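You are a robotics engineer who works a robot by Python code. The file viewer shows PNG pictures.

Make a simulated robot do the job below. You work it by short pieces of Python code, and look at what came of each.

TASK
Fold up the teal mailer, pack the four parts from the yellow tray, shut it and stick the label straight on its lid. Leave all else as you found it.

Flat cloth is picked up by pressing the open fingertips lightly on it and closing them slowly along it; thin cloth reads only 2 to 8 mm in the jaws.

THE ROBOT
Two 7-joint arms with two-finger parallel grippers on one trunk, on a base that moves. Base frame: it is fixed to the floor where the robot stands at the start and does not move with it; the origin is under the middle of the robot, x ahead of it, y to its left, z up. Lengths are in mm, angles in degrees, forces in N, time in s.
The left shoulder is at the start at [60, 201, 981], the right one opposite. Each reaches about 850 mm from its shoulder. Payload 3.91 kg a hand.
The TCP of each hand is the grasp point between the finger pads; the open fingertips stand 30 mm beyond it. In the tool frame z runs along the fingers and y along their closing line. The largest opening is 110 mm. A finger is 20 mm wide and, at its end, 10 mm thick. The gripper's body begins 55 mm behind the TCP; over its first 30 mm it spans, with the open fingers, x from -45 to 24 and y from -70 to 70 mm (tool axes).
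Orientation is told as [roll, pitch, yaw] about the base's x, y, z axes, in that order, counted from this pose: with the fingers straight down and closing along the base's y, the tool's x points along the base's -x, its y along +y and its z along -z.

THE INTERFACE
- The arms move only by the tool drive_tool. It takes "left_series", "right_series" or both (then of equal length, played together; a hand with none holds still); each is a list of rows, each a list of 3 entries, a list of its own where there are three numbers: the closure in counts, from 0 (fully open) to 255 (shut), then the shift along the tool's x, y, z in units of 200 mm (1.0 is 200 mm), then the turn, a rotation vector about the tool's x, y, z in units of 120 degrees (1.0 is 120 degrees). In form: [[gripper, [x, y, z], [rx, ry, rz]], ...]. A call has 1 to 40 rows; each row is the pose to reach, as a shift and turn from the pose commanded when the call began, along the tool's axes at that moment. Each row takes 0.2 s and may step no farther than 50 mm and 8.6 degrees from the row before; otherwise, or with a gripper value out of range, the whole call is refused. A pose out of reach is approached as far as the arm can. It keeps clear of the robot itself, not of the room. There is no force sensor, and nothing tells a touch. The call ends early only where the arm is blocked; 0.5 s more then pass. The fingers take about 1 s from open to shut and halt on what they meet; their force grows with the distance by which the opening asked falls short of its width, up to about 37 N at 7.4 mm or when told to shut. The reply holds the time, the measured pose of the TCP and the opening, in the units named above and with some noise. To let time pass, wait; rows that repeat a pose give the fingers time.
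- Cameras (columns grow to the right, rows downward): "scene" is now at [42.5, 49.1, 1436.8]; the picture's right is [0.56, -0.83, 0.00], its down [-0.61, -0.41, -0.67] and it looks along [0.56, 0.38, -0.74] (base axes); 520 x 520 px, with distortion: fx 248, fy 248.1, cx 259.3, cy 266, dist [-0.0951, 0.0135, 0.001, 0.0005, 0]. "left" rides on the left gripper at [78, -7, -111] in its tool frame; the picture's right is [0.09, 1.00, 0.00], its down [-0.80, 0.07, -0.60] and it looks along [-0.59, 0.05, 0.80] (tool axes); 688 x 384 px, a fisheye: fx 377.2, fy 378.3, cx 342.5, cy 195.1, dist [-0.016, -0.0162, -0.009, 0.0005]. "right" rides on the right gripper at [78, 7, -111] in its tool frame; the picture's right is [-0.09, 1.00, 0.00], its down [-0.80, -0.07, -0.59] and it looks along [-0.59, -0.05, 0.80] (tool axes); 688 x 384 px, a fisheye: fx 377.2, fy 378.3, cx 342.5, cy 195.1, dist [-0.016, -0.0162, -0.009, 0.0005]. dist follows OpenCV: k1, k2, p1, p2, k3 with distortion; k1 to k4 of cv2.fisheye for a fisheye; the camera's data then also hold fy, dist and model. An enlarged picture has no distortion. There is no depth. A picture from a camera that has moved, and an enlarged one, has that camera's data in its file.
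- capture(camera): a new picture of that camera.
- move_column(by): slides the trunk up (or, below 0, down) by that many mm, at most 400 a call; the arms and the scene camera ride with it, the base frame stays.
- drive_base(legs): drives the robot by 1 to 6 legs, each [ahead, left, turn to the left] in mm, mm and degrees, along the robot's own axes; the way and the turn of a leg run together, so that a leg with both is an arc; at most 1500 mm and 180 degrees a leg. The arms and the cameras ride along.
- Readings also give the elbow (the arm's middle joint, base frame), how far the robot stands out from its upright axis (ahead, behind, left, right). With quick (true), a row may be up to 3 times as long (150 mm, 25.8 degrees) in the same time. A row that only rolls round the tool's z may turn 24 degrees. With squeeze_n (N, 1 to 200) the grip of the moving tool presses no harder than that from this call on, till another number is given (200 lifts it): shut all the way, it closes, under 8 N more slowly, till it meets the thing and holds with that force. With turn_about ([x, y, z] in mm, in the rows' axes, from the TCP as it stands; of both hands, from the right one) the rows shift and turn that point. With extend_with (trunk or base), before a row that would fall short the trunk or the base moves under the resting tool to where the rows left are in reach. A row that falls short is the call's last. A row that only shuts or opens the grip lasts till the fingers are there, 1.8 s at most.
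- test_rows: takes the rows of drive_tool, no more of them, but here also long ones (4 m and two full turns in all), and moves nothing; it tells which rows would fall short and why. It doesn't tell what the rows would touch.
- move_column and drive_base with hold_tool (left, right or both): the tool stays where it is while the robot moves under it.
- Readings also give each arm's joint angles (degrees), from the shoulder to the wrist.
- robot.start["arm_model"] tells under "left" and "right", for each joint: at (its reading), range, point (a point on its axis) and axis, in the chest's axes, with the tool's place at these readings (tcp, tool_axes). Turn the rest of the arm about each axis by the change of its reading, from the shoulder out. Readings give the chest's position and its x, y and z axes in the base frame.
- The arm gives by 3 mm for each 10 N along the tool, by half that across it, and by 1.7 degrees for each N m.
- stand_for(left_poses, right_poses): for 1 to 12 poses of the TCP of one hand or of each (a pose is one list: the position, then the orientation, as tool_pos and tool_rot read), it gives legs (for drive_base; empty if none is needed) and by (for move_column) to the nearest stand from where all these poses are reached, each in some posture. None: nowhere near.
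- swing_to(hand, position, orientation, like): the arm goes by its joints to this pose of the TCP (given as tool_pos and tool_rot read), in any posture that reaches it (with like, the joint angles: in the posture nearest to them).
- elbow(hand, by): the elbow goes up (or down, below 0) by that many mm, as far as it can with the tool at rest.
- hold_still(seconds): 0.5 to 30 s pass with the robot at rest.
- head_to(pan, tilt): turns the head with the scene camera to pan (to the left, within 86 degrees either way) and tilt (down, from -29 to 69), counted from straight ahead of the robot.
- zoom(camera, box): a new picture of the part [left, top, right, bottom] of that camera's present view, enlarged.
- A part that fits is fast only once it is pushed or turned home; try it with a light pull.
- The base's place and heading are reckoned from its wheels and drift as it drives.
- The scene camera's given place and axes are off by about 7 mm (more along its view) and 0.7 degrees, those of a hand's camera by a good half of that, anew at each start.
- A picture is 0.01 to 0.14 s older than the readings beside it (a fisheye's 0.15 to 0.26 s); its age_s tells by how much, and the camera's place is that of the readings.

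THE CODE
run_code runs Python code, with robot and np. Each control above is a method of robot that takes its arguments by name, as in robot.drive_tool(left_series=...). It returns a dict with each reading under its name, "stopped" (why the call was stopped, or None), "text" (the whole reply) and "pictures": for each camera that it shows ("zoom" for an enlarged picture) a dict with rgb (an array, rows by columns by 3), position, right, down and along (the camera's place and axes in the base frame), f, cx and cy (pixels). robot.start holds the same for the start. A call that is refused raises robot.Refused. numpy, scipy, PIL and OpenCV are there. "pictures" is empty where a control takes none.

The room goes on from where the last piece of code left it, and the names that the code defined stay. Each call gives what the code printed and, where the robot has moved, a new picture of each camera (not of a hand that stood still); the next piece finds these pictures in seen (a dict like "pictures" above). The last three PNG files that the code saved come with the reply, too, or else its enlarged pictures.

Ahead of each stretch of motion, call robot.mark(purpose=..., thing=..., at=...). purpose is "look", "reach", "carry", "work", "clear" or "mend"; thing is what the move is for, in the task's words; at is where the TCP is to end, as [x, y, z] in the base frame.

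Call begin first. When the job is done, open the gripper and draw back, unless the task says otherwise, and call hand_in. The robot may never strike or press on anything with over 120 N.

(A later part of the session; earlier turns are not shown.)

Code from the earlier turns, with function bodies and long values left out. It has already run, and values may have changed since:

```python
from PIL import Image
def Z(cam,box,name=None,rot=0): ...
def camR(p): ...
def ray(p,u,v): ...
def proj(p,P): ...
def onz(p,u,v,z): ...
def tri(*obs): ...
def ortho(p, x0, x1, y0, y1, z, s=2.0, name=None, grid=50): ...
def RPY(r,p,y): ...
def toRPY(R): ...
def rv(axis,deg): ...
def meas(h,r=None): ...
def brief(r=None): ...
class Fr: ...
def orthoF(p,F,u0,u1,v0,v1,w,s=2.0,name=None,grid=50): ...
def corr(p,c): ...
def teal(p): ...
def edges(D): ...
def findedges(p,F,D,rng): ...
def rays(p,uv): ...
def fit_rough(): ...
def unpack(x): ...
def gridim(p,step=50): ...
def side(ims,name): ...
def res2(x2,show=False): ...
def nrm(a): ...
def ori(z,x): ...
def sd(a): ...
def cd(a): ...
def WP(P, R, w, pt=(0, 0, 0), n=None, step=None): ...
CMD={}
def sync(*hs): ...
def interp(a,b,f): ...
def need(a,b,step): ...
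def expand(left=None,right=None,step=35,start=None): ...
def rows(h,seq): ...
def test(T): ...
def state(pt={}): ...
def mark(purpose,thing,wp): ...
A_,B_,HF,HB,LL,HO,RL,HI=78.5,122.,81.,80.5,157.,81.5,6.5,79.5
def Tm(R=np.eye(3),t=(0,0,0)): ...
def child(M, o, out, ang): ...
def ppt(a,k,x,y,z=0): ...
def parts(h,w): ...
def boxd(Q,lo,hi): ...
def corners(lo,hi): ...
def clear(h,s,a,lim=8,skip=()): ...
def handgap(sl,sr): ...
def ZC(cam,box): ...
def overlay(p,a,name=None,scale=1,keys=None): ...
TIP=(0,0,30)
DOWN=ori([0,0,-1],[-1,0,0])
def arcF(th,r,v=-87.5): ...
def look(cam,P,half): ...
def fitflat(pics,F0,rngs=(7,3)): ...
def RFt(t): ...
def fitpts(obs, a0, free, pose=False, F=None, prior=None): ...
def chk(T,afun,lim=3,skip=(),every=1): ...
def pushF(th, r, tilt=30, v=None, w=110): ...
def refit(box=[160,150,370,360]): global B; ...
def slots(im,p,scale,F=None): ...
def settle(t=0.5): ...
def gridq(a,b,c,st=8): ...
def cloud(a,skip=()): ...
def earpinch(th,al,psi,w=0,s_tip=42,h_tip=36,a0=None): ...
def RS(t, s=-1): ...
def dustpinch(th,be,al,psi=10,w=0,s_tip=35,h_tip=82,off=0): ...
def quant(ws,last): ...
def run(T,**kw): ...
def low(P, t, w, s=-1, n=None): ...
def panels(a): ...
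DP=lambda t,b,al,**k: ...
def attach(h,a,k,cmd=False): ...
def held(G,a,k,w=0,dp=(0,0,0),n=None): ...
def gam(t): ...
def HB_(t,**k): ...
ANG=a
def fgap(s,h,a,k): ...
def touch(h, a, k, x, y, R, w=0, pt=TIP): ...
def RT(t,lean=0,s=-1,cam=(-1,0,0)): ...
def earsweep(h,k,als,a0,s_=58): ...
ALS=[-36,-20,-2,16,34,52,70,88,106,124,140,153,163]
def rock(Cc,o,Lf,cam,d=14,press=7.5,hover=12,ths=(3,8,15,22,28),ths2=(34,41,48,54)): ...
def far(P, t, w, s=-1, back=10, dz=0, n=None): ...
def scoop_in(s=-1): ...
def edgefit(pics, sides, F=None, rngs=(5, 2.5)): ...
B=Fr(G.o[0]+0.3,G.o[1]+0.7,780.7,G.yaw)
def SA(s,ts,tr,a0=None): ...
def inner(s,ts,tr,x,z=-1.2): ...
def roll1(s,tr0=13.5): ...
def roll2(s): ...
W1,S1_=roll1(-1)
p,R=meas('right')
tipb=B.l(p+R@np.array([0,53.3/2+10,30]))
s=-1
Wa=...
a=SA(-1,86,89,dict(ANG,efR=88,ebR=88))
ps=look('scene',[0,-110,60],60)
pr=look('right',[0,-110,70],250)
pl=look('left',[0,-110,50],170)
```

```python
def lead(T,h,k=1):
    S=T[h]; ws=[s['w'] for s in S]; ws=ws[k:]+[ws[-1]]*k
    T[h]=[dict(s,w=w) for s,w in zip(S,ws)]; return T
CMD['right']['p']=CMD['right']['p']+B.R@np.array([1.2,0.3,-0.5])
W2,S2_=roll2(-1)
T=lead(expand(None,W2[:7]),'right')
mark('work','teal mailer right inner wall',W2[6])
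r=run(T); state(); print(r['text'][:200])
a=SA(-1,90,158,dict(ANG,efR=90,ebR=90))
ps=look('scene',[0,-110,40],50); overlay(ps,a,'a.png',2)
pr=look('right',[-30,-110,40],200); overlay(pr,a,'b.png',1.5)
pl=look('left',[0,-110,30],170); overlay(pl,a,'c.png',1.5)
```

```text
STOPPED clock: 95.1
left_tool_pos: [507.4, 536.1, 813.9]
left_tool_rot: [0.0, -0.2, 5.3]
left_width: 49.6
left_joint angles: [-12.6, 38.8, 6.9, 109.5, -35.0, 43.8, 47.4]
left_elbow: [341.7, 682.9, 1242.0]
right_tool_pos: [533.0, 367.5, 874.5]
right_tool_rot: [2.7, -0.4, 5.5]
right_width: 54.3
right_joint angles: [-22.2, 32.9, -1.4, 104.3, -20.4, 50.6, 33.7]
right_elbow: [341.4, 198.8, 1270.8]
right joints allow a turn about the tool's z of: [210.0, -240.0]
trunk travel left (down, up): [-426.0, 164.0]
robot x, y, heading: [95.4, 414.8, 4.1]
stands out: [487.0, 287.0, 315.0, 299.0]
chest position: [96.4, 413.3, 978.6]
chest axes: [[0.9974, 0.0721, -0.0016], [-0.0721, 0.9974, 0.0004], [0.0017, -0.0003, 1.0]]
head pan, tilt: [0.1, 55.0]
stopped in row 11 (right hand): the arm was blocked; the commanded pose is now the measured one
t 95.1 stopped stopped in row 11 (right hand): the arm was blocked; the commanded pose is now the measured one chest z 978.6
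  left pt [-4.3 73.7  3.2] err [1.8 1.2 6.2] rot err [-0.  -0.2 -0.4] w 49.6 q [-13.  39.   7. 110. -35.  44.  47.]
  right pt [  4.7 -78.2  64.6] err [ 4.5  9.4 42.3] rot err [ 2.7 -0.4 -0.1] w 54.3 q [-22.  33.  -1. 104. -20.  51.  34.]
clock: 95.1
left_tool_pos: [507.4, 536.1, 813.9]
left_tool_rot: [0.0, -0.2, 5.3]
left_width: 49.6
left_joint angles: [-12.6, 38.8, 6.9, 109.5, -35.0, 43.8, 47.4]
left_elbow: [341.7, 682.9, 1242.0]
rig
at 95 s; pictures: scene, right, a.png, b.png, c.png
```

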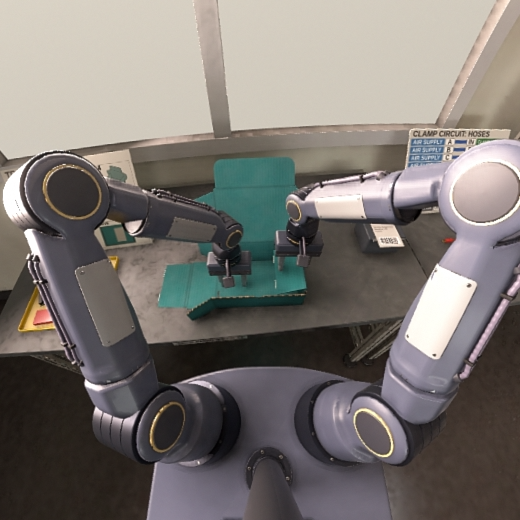

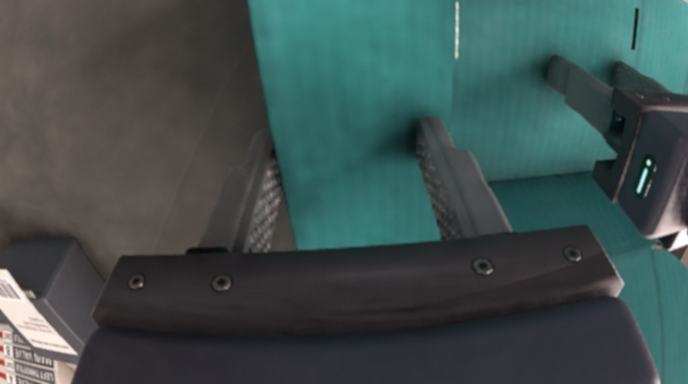

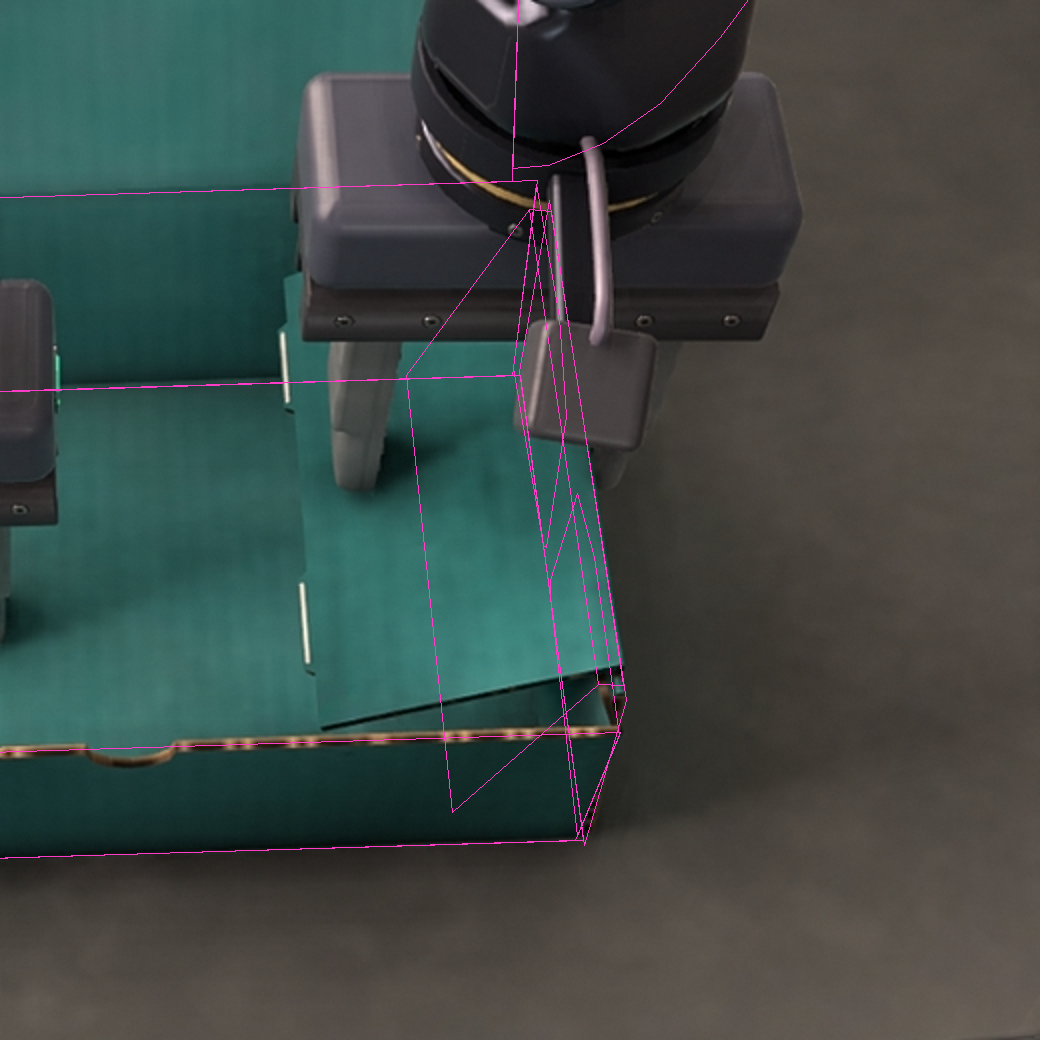

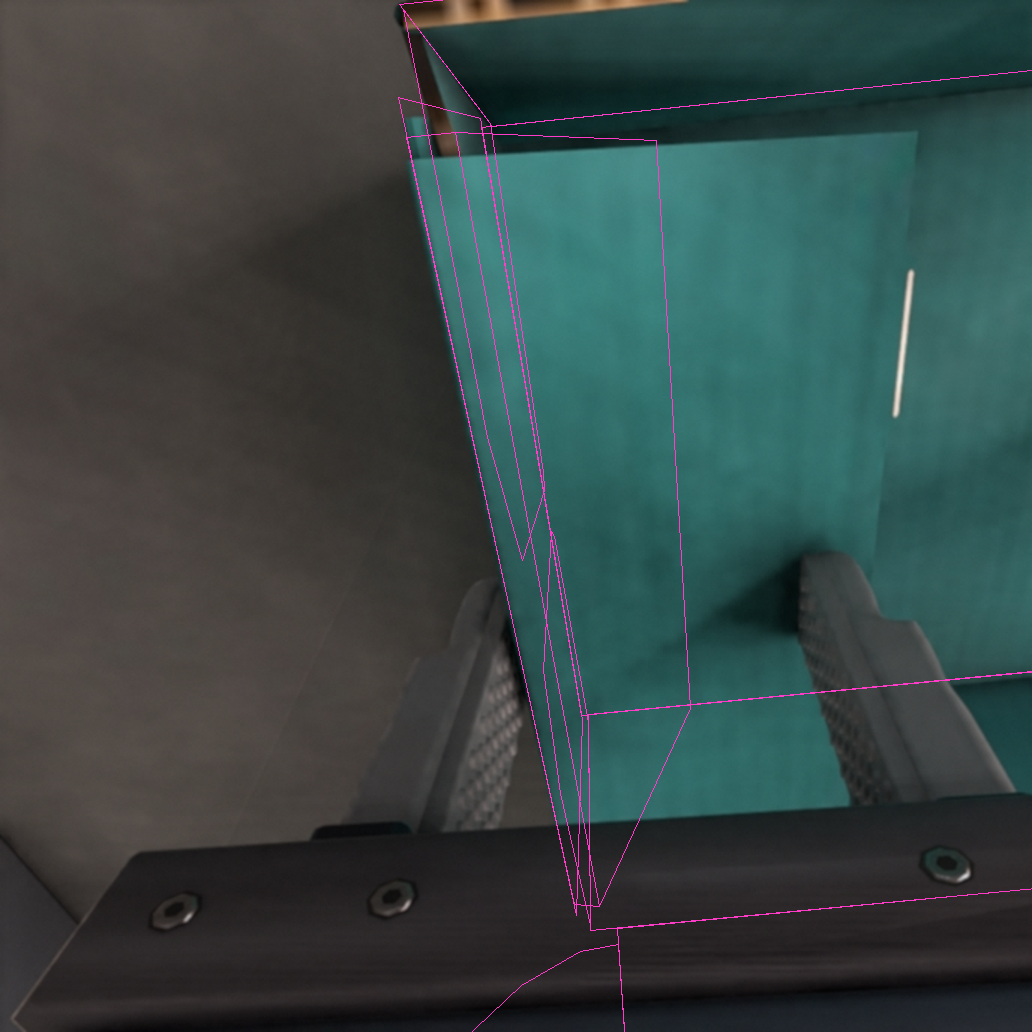

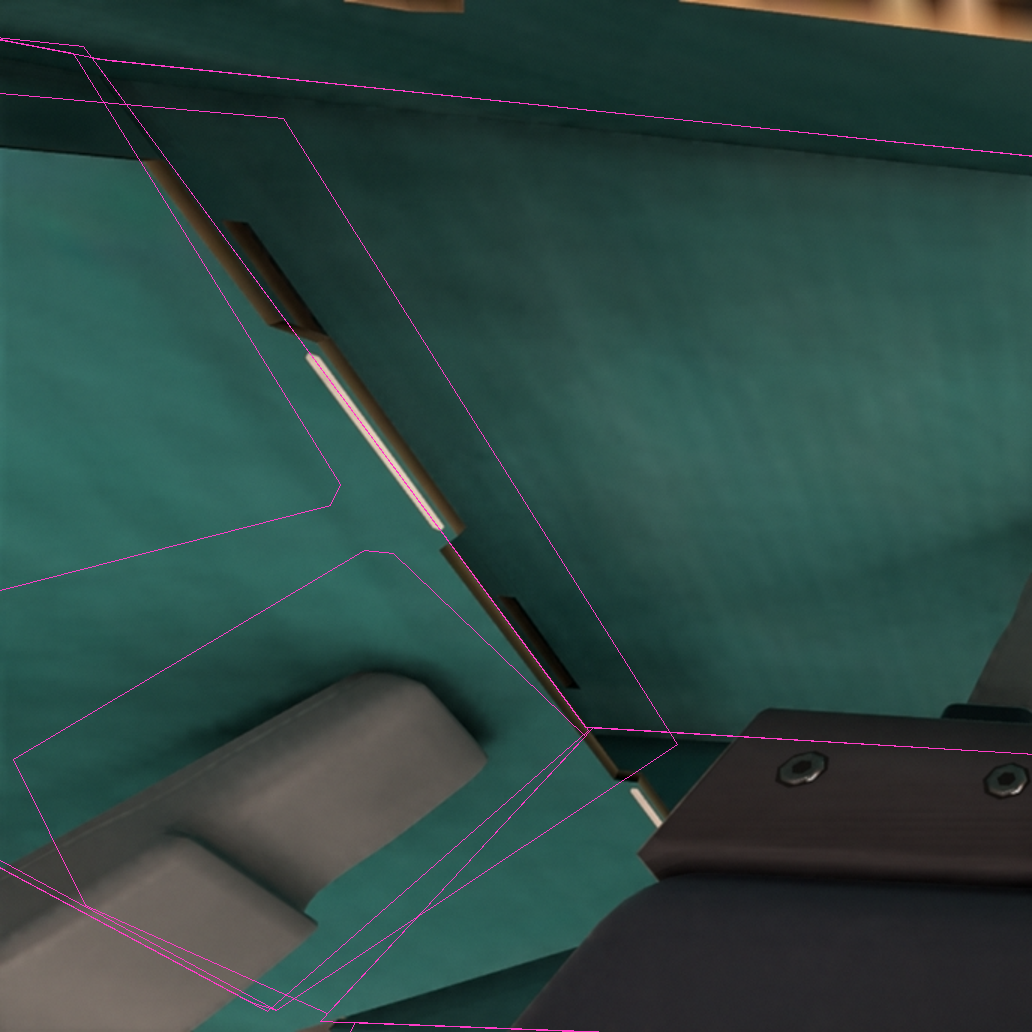

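```python
sync('right'); CMD['right']['w']=43
p1=look('scene',[-78,-120,82],12); Image.fromarray(p1['rgb']).resize((1040,1040),Image.BICUBIC).save('a.png')
p2=look('right',[-78,-120,82],45); Image.fromarray(p2['rgb']).resize((1032,1032),Image.BICUBIC).save('b.png')
p3=look('right',[0,-100,70],130); Image.fromarray(p3['rgb']).resize((1032,1032),Image.BICUBIC).save('c.png')
a,G=fitpts([(ps,(322/2,728/2),'iR',(HI,-73.3,0)),(ps,(285/2,277/2),'iR',(HI,73.3,0)),(ps,(620/2,666/2),'iR',(0,-76,0)),(pr,(917/1.5,132/1.5),'iR',(HI,-73.3,-1.2)),(pr,(412/1.5,118/1.5),'oR',(HO,-80,-1.2))],SA(-1,90,113),['oR','rR','iR'])
```

```text
{'oR': 91.9, 'rR': -23.0, 'iR': 133.7} pose  res [-0.5  1.   0.5  1.2  1.4  1.9  1.2 -4.2 -0.4 -3.7]
at 95 s; pictures: a.png, b.png, c.png
```

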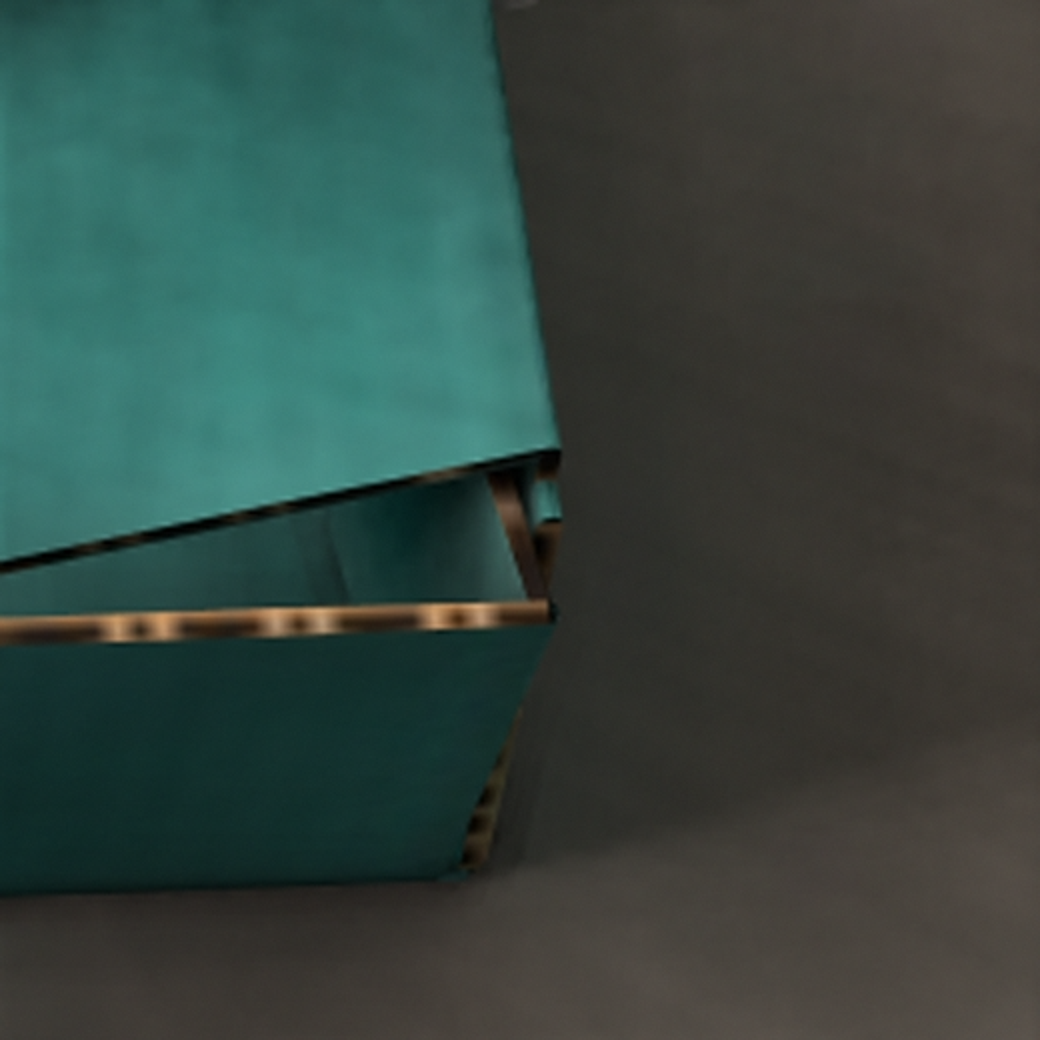

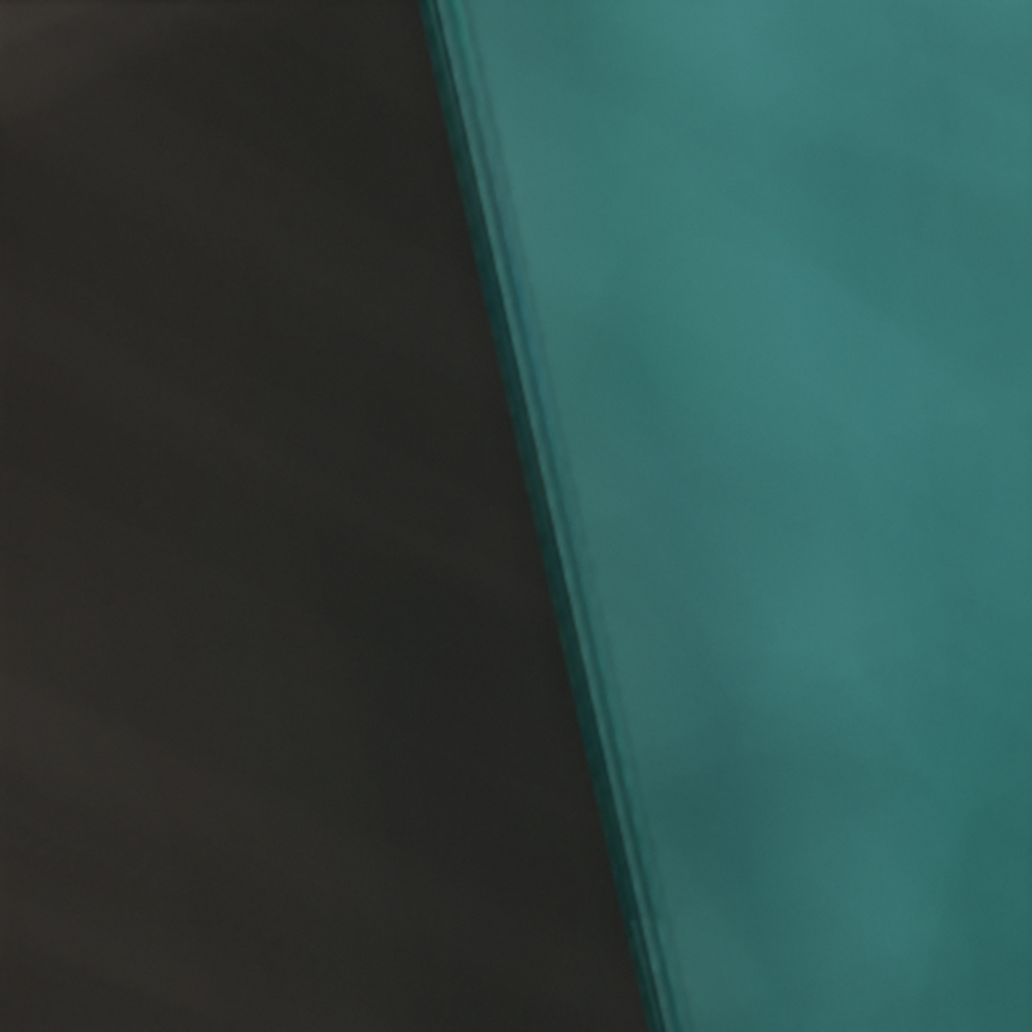

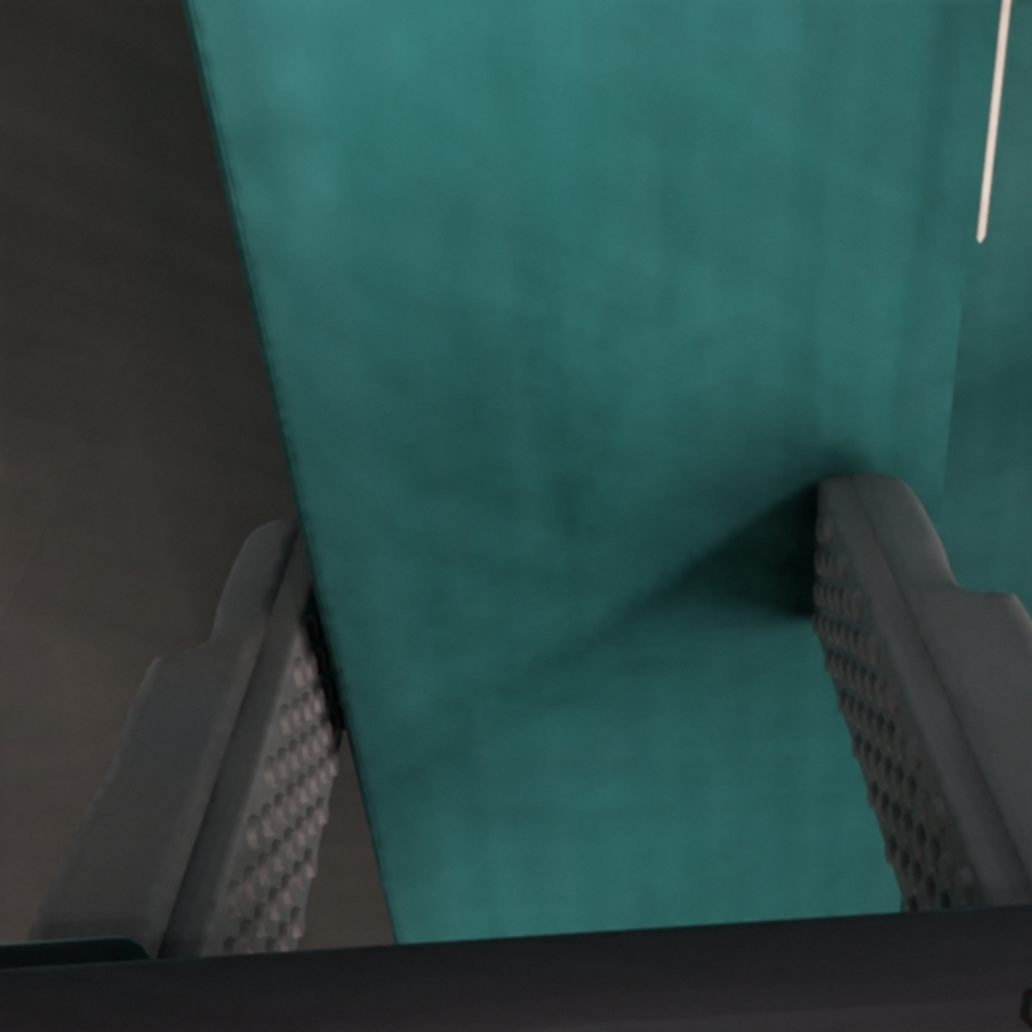

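```python
pL=look('scene',[0,200,0],55); G=edgefit([pL,look('scene',[0,0,0],70)],[1]); B=Fr(G.o[0]+0.3,G.o[1]+0.5,780.7,G.yaw)
ANG.update(f=81,oR=91,rR=0,iR=112,efR=96,ebR=92,ebL=-31)
SWb=earsweep('left','ebL',ALS,ANG); SWf=earsweep('left','efL',ALS,ANG)
La=[WP([-5,76,100],DOWN,30,TIP),WP([55,200,115],RT(25,0,1),0,TIP),WP([125,222,95],RT(48,0,1),0,TIP),WP([152,205,60],RT(52,0,1),0,TIP),WP([150,160,36],RT(50,0,1),0,TIP)]
Lb=[SWb[10],SWb[8],SWb[6],WP([0,180,36],RT(16,6,1),0,TIP),WP([-60,212,38],RT(14,2,1),0,TIP),WP([-118,212,38],RT(12,0,1),0,TIP),WP([-146,186,36],RT(10,0,1),0,TIP),WP([-146,156,34],RT(10,0,1),0,TIP)]
RU=ori([0,0,-1],[0,1,0])
Lc=[SWf[10],SWf[8],SWf[6],WP([-25,165,95],ori([0,-0.15,-1],[-1,0.8,0]),30,TIP),WP([0,126,100],RU,84,TIP)]
T=expand(La,None,step=40); chk({'left':T['left'][2:]},ANG,8)
for al,s in zip(ALS,SWb):
    c=[c for c in clear('left',s,dict(ANG,ebL=al),6) if not(c[0][0] in 'fF' and c[1]=='ebL')]
    if c: print(al,c)
T=expand(La+SWb+Lb+SWf+Lc,None,step=40); test(T); print(min(handgap(s,CMD['right']) for s in T['left']))
slots(overlay(pL,ANG,None,2),pL,2).save('a.png')
```

```text
fit [520.6 464.4   5.8] 37 [] 0.03
left 11 [('rail', 'dL', 2.1)]
-36 [('rail', 'dL', -3.8), ('body', 'dL', -1.0)]
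-20 [('rail', 'dL', 3.6)]
-2 [('rail', 'dL', 5.9)]
test: 67 rows; every row is in reach
(44.3, 'body', 'body')
at 95 s; pictures: scene, a.png
```

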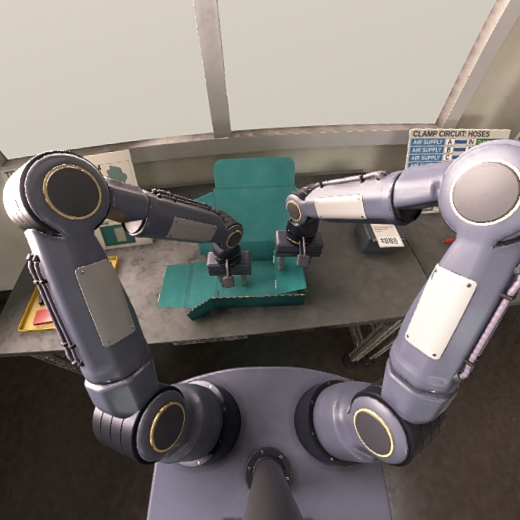

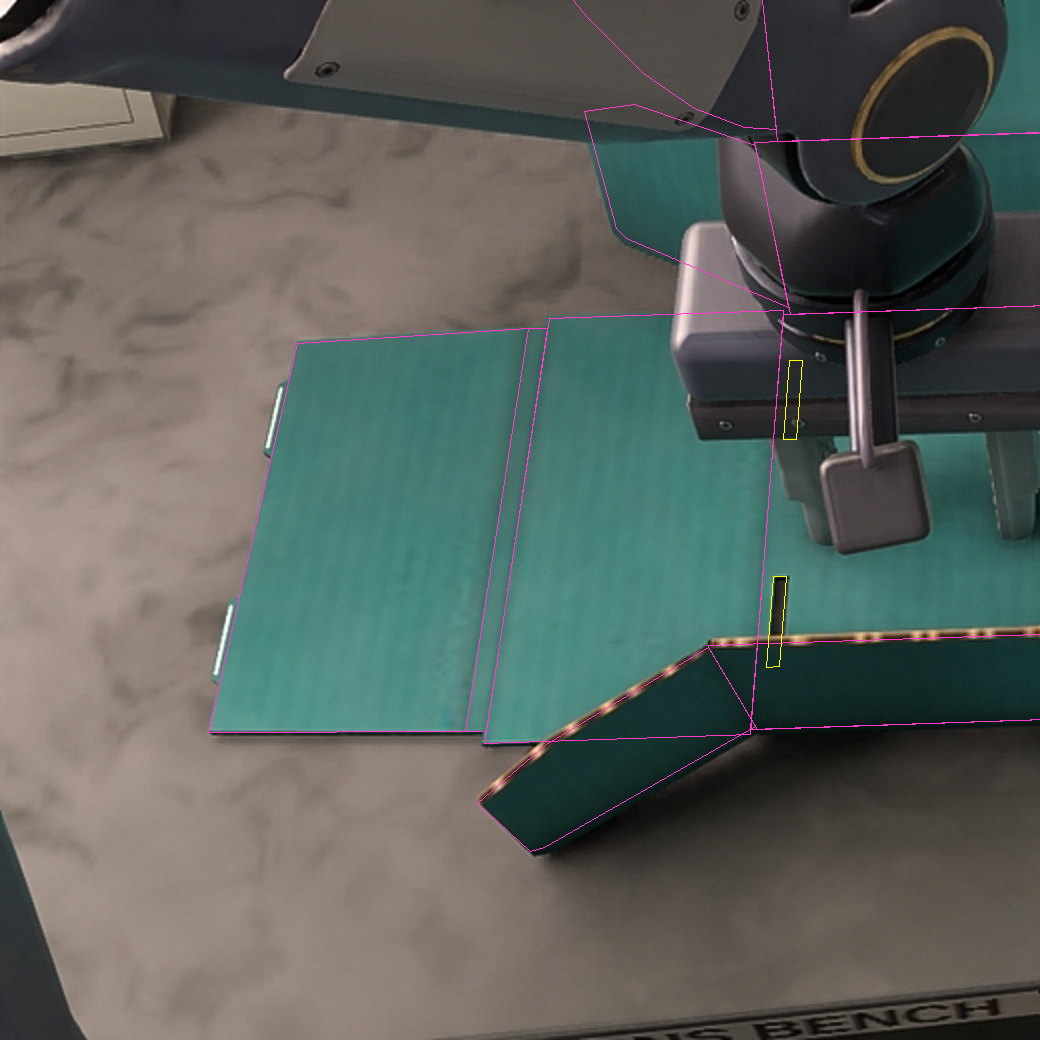

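```python
def earsweep(h,k,als,a0,s_=58):
    s=-1 if h=='right' else 1; back=k[1]=='b'; sy=(-s if back else s); out=[]
    for al in als:
        if back: R=RT(np.interp(al,[-35,20,80,165],[57,43,18,15]),np.interp(al,[-35,20,100,165],[0,5,10,12]),s)
        else: R=RT(np.interp(al,[-35,165],[10,15]),0,s)
        a=dict(a0); a[k]=al
        out.append(touch(h,a,k,s_,sy*np.interp(al,[-35,40,90,165],[32,26,22,28]),R))
    return out
SWb=earsweep('left','ebL',ALS,ANG)
La[-2:]=[WP([152,205,55],RT(57,0,1),0,TIP),WP([149,162,33],RT(57,0,1),0,TIP)]
T=expand(La,None,step=40); chk({'left':T['left'][2:]},ANG,6)
for al,s in zip(ALS,SWb):
    c=[c for c in clear('left',s,dict(ANG,ebL=al),6) if not(c[0][0] in 'fF' and c[1]=='ebL')]
    if c: print(al,c)
test(expand(La+SWb+Lb,None,step=40))
Rh=[dict(CMD['right'],p=CMD['right']['p']+np.array([0,0,-3.]),n=None)]
mark('reach','teal mailer left back ear',La[-1])
r=run(expand(La,Rh,step=40))
if not r['stopped']:
    mark('work','teal mailer left back ear',SWb[-1]); r=run(expand(SWb,None))
if not r['stopped']:
    mark('reach','teal mailer left front ear',Lb[-1]); r=run(expand(Lb,None,step=40))
state()
ps=ZC('scene',[150,170,350,350]); a=dict(ANG,ebL=82); slots(overlay(ps,a,None,2),ps,2).save('a.png')
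```

```text
test: 39 rows; every row is in reach
t 105.0 stopped None chest z 980.4
  left pt [-145.3  155.9   37.6] err [ 0.5 -0.1  3.7] rot err [ 0.1 -0.3 -0.4] w 0.4 q [  1.   9.   5. 139. -20.  34.  22.]
  right pt [  0.3 -96.1  88.9] err [-1.8  2.  -1.9] rot err [-1.2 -0.1 -0.1] w 43.5 q [-23.  34.  -2. 104. -21.  50.  35.]
at 105 s; pictures: scene, right, left, a.png
```

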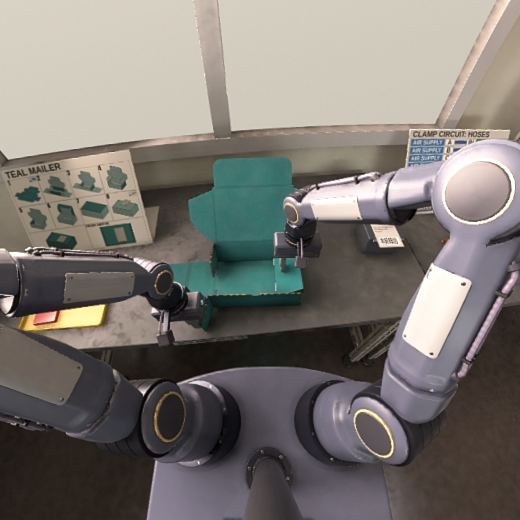

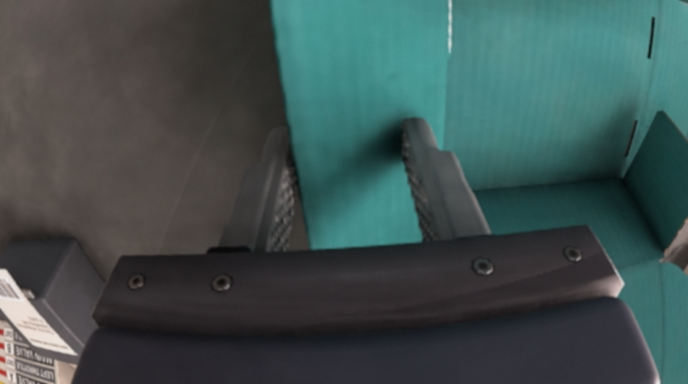

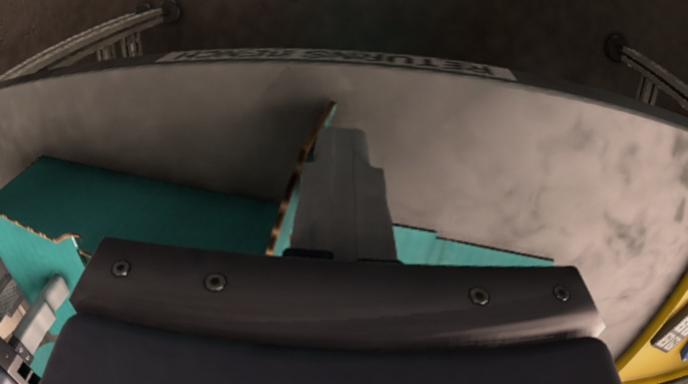

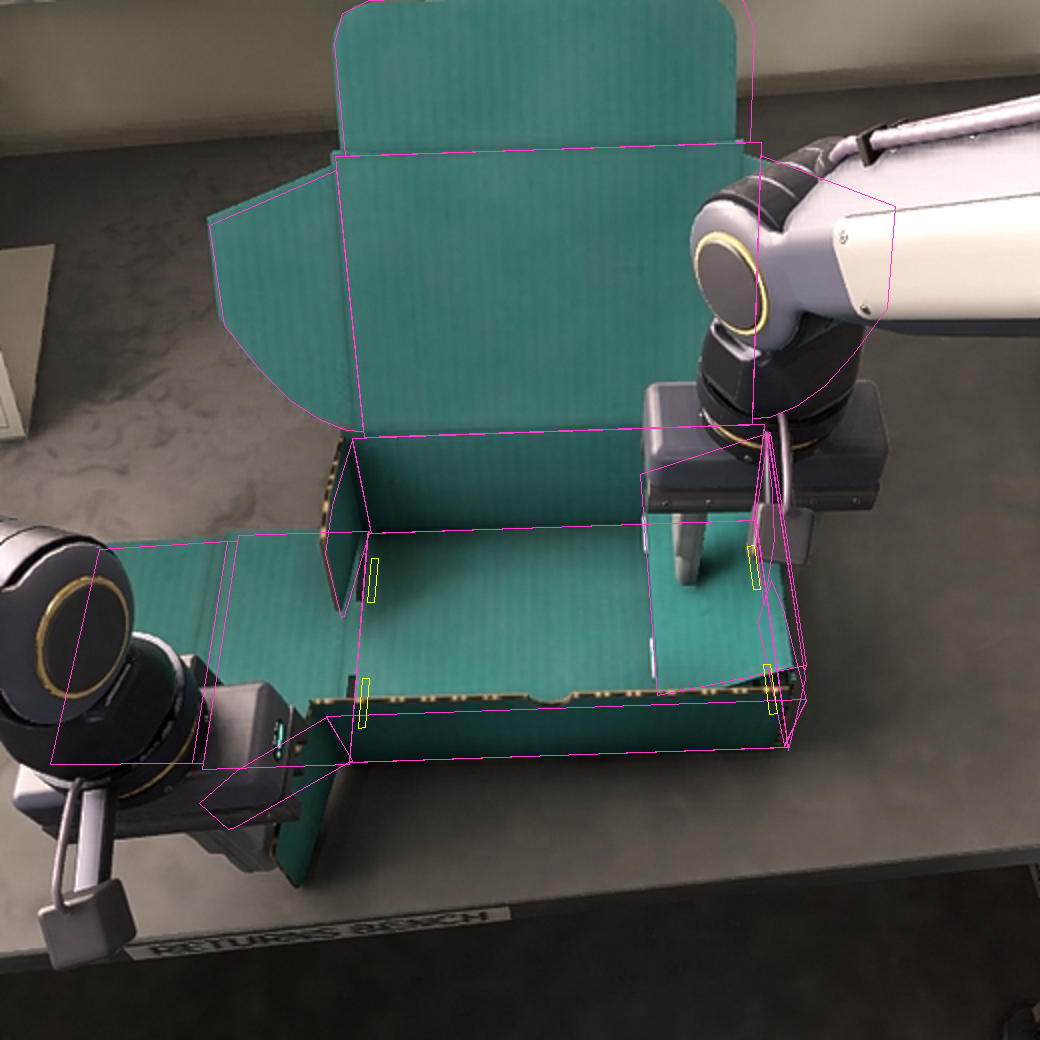

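```python
Lm=[WP([-178,160,34],RT(10,0,1),0,TIP,n=2)]
mark('mend','teal mailer left front ear',Lm[-1])
run(expand(Lm,None)); settle(); state()
ps=ZC('scene',[150,170,350,350])
G=edgefit([look('scene',[0,200,0],55),look('scene',[0,0,0],70)],[1],F=Fr(*B.w([0,6,0]),B.yaw)); B=Fr(G.o[0]+0.3,G.o[1]+0.5,780.7,G.yaw); state()
ANG.update(ebL=82,efL=-36)
slots(overlay(ps,ANG,None,2),ps,2).save('a.png')
pr=look('right',[-30,-60,40],280); slots(overlay(pr,ANG,None,1.5),pr,1.5).save('b.png')
p1=look('scene',[-78,-120,82],14); Image.fromarray(p1['rgb']).resize((1040,1040),Image.BICUBIC).save('c.png')
```

```text
t 106.4 stopped None chest z 979.8
  left pt [-176.8  159.8   36.8] err [1.  0.  2.8] rot err [-0.3 -0.5 -0.4] w 0.4 q [  2.   4.   5. 145. -19.  32.  21.]
  right pt [ -0.1 -95.8  89. ] err [-2.2  2.3 -1.8] rot err [-1.1  0.  -0. ] w 43.4 q [-23.  34.  -2. 104. -21.  50.  35.]
fit [518.2 472.7   6.9] 29 [(42, 116.3), (42, 116.3)] 0.17
t 106.4 stopped None chest z 979.8
  left pt [-172.5  154.4   36.8] err [ 1.  -0.   2.8] rot err [-0.3 -0.5 -0.4] w 0.4 q [  2.   4.   5. 145. -19.  32.  21.]
  right pt [  -0.4 -104.3   89. ] err [-2.1  2.4 -1.8] rot err [-1.1  0.  -0. ] w 43.4 q [-23.  34.  -2. 104. -21.  50.  35.]
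at 106 s; pictures: scene, left, a.png, b.png, c.png
```

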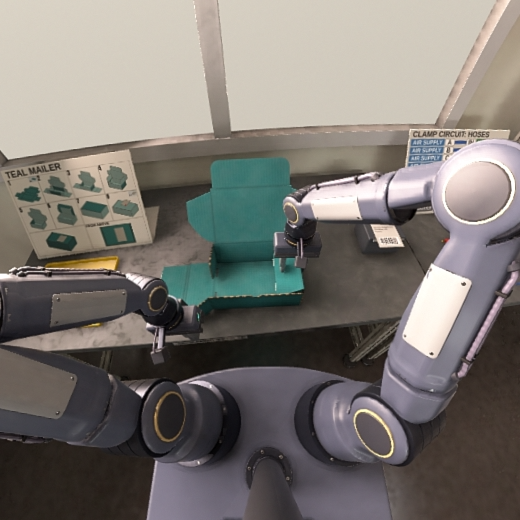

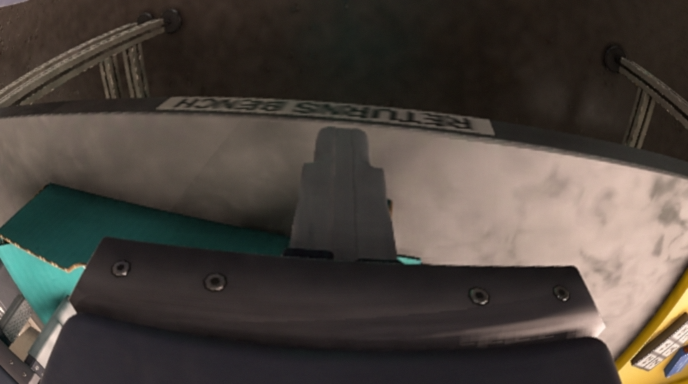

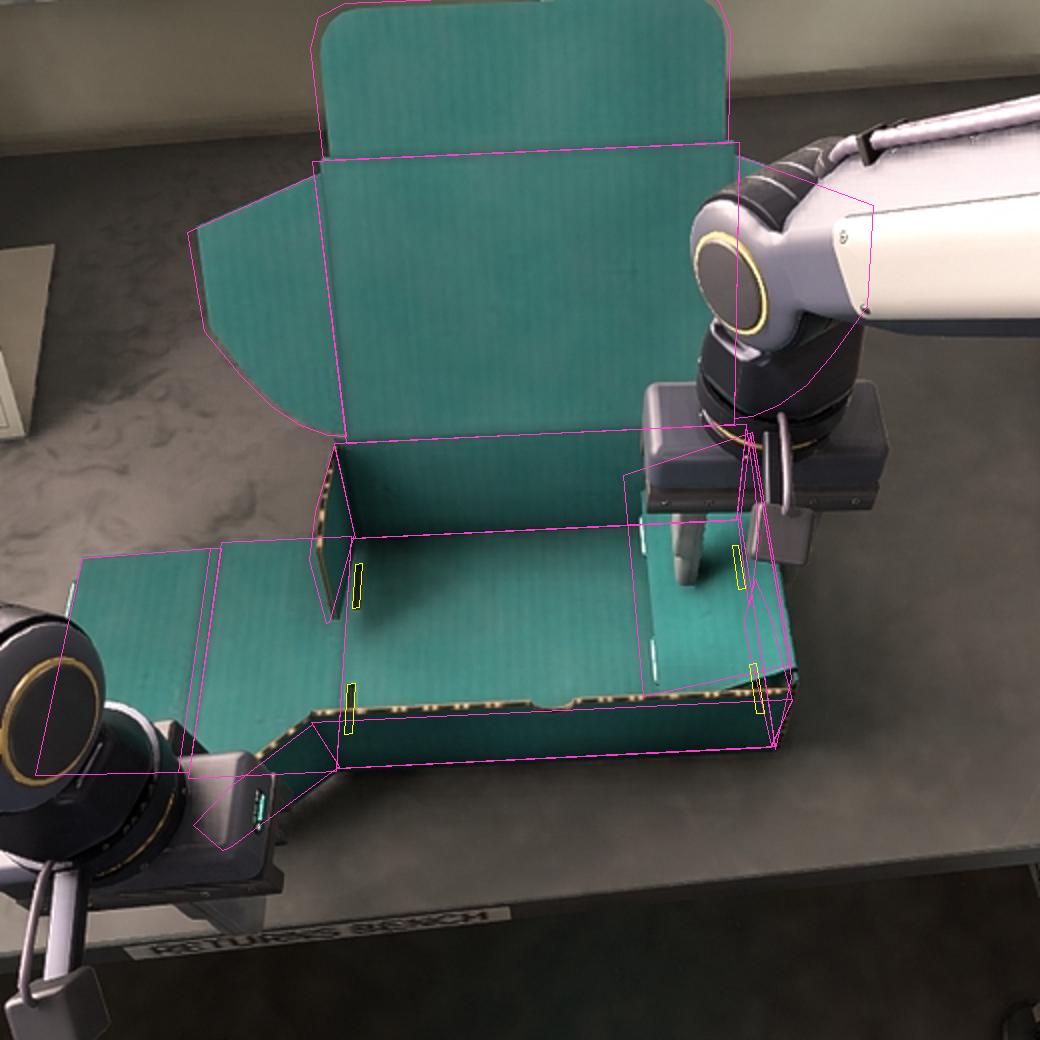

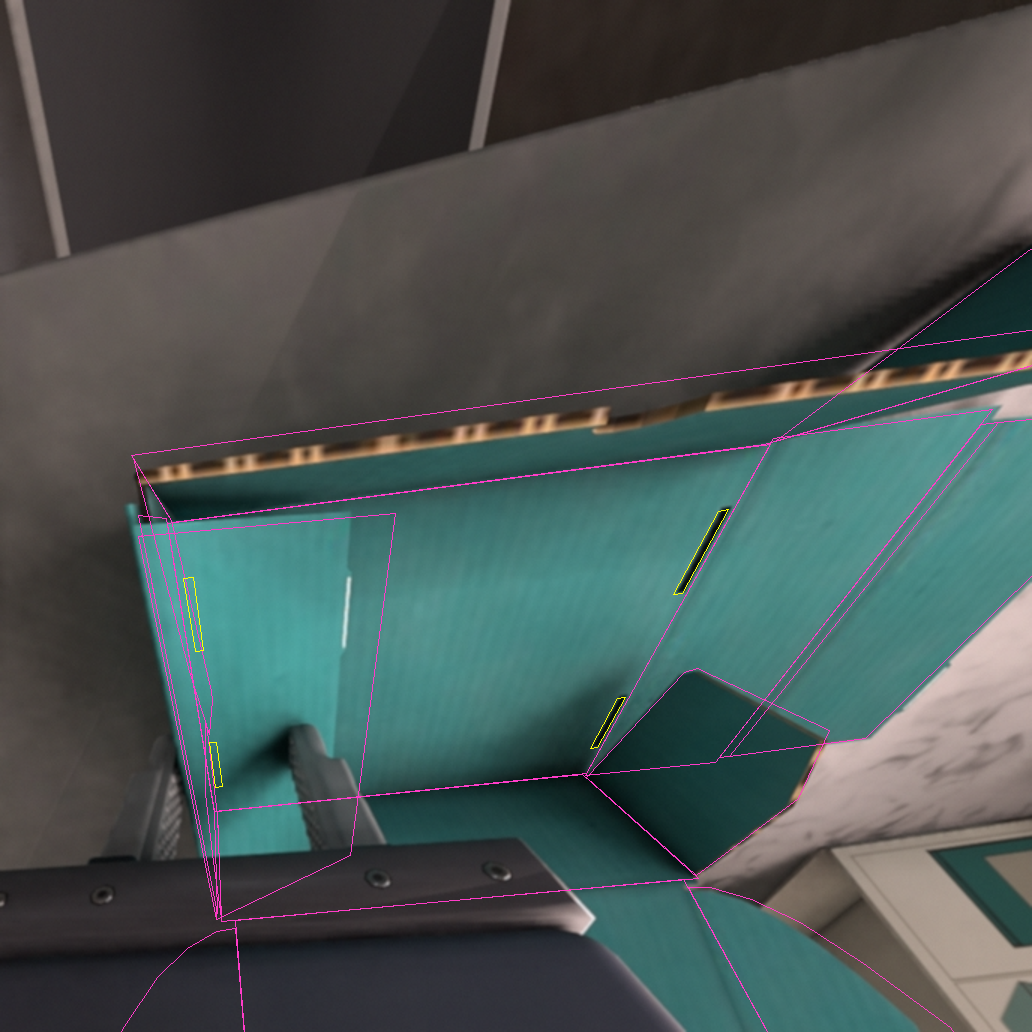

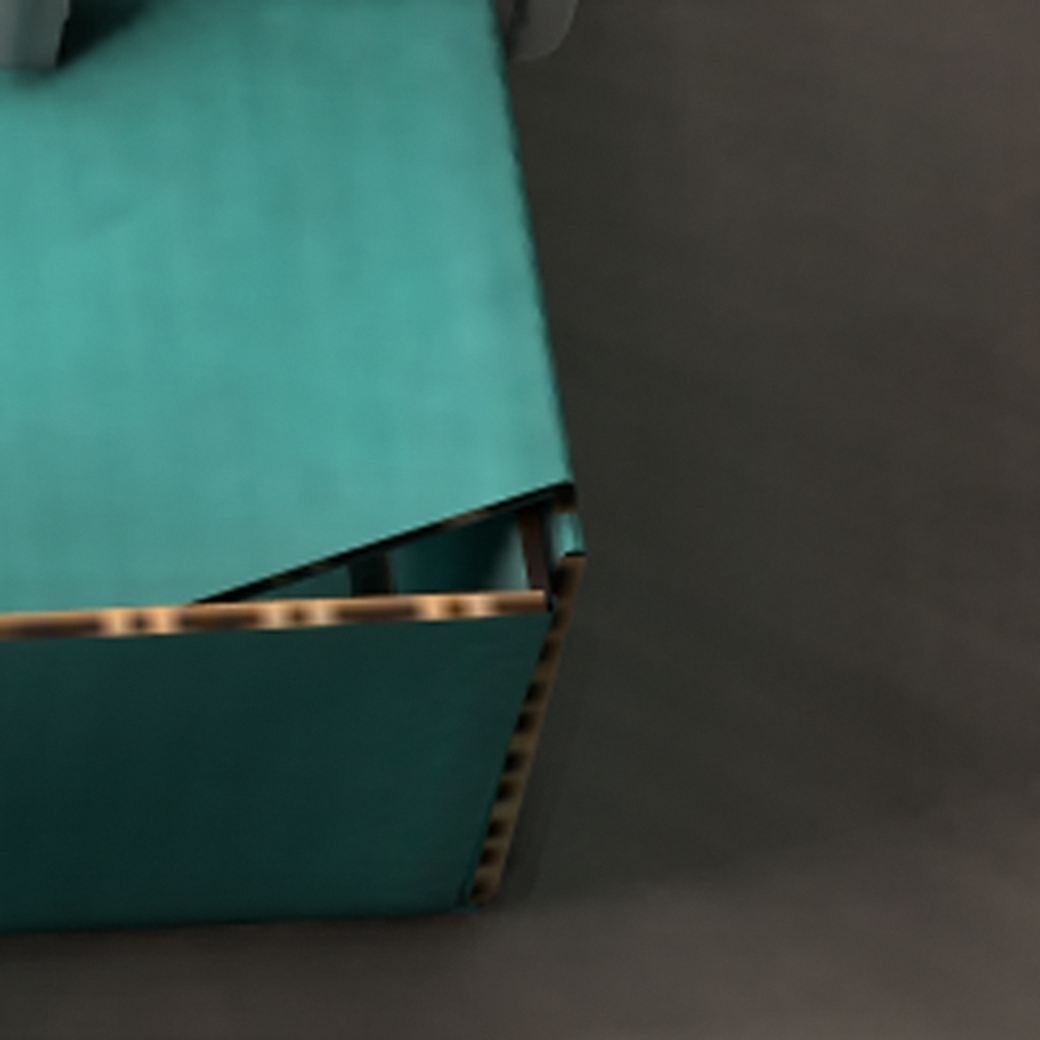

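```python
sync('left')
a,_=fitpts([(ps,(312/2,713/2),'f',(HF,-119.7,0)),(ps,(793/2,691/2),'f',(HF,119.7,0)),(ps,(334/2,618/2),'ebL',(74.6,-7,0)),(ps,(319/2,548/2),'ebL',(74.6,-62.5,0)),(pr,(688/1.5,882/1.5),'b',(HB,119.7,0)),(ps,(198/2,229/2),'dL',(71.3,-123.5,0))],ANG,['f','ebL','b','lid'])
ANG=a
ALS2=[-41,-22,-2,16,34,52,70,88,106,124,140,152,160]
SWf=earsweep('left','efL',ALS2,ANG)
Lc=[SWf[10],SWf[8],SWf[6],WP([-25,165,95],ori([0,-0.15,-1],[-1,0.8,0]),30,TIP),WP([0,125,100],RU,80,TIP)]
T=expand(SWf+Lc,None,step=40); test(T); print(min(handgap(s,CMD['right']) for s in T['left']))
mark('work','teal mailer left front ear',SWf[-1]); r=run(expand(SWf,None))
if not r['stopped']:
    mark('reach','teal mailer left ears',Lc[-1]); r=run(expand(Lc,None,step=40)); settle()
state()
ANG.update(efL=82,f=82)
ps=ZC('scene',[150,170,350,350]); slots(overlay(ps,ANG,None,2),ps,2).save('a.png')
pl=look('left',[0,120,60],250); slots(overlay(pl,ANG,None,1.5),pl,1.5).save('b.png')
pr=look('right',[0,120,60],150); slots(overlay(pr,ANG,None,1.5),pr,1.5).save('c.png')
```

```text
{'f': 84.1, 'ebL': 86.4, 'b': 78.7, 'lid': -28.2} pose  res [-0.1  0.5 -1.  -0.4  0.3 -0.3 -0.3  0.2  1.8  1.3 -0.1 -3.7]
test: 28 rows; every row is in reach
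(80.0, 'body', 'rail')
t 113.5 stopped None chest z 981.5
  left pt [  0.7 125.8  98.2] err [ 0.8  0.6 -1.8] rot err [0.4 0.2 0.1] w 79.3 q [  4.  25.  23. 107. -33.  61. -50.]
  right pt [  -0.3 -104.1   89.8] err [-2.   2.6 -1. ] rot err [-1.1  0.  -0.1] w 43.2 q [-23.  34.  -2. 104. -21.  50.  35.]
at 113 s; pictures: scene, left, a.png, b.png, c.png
```

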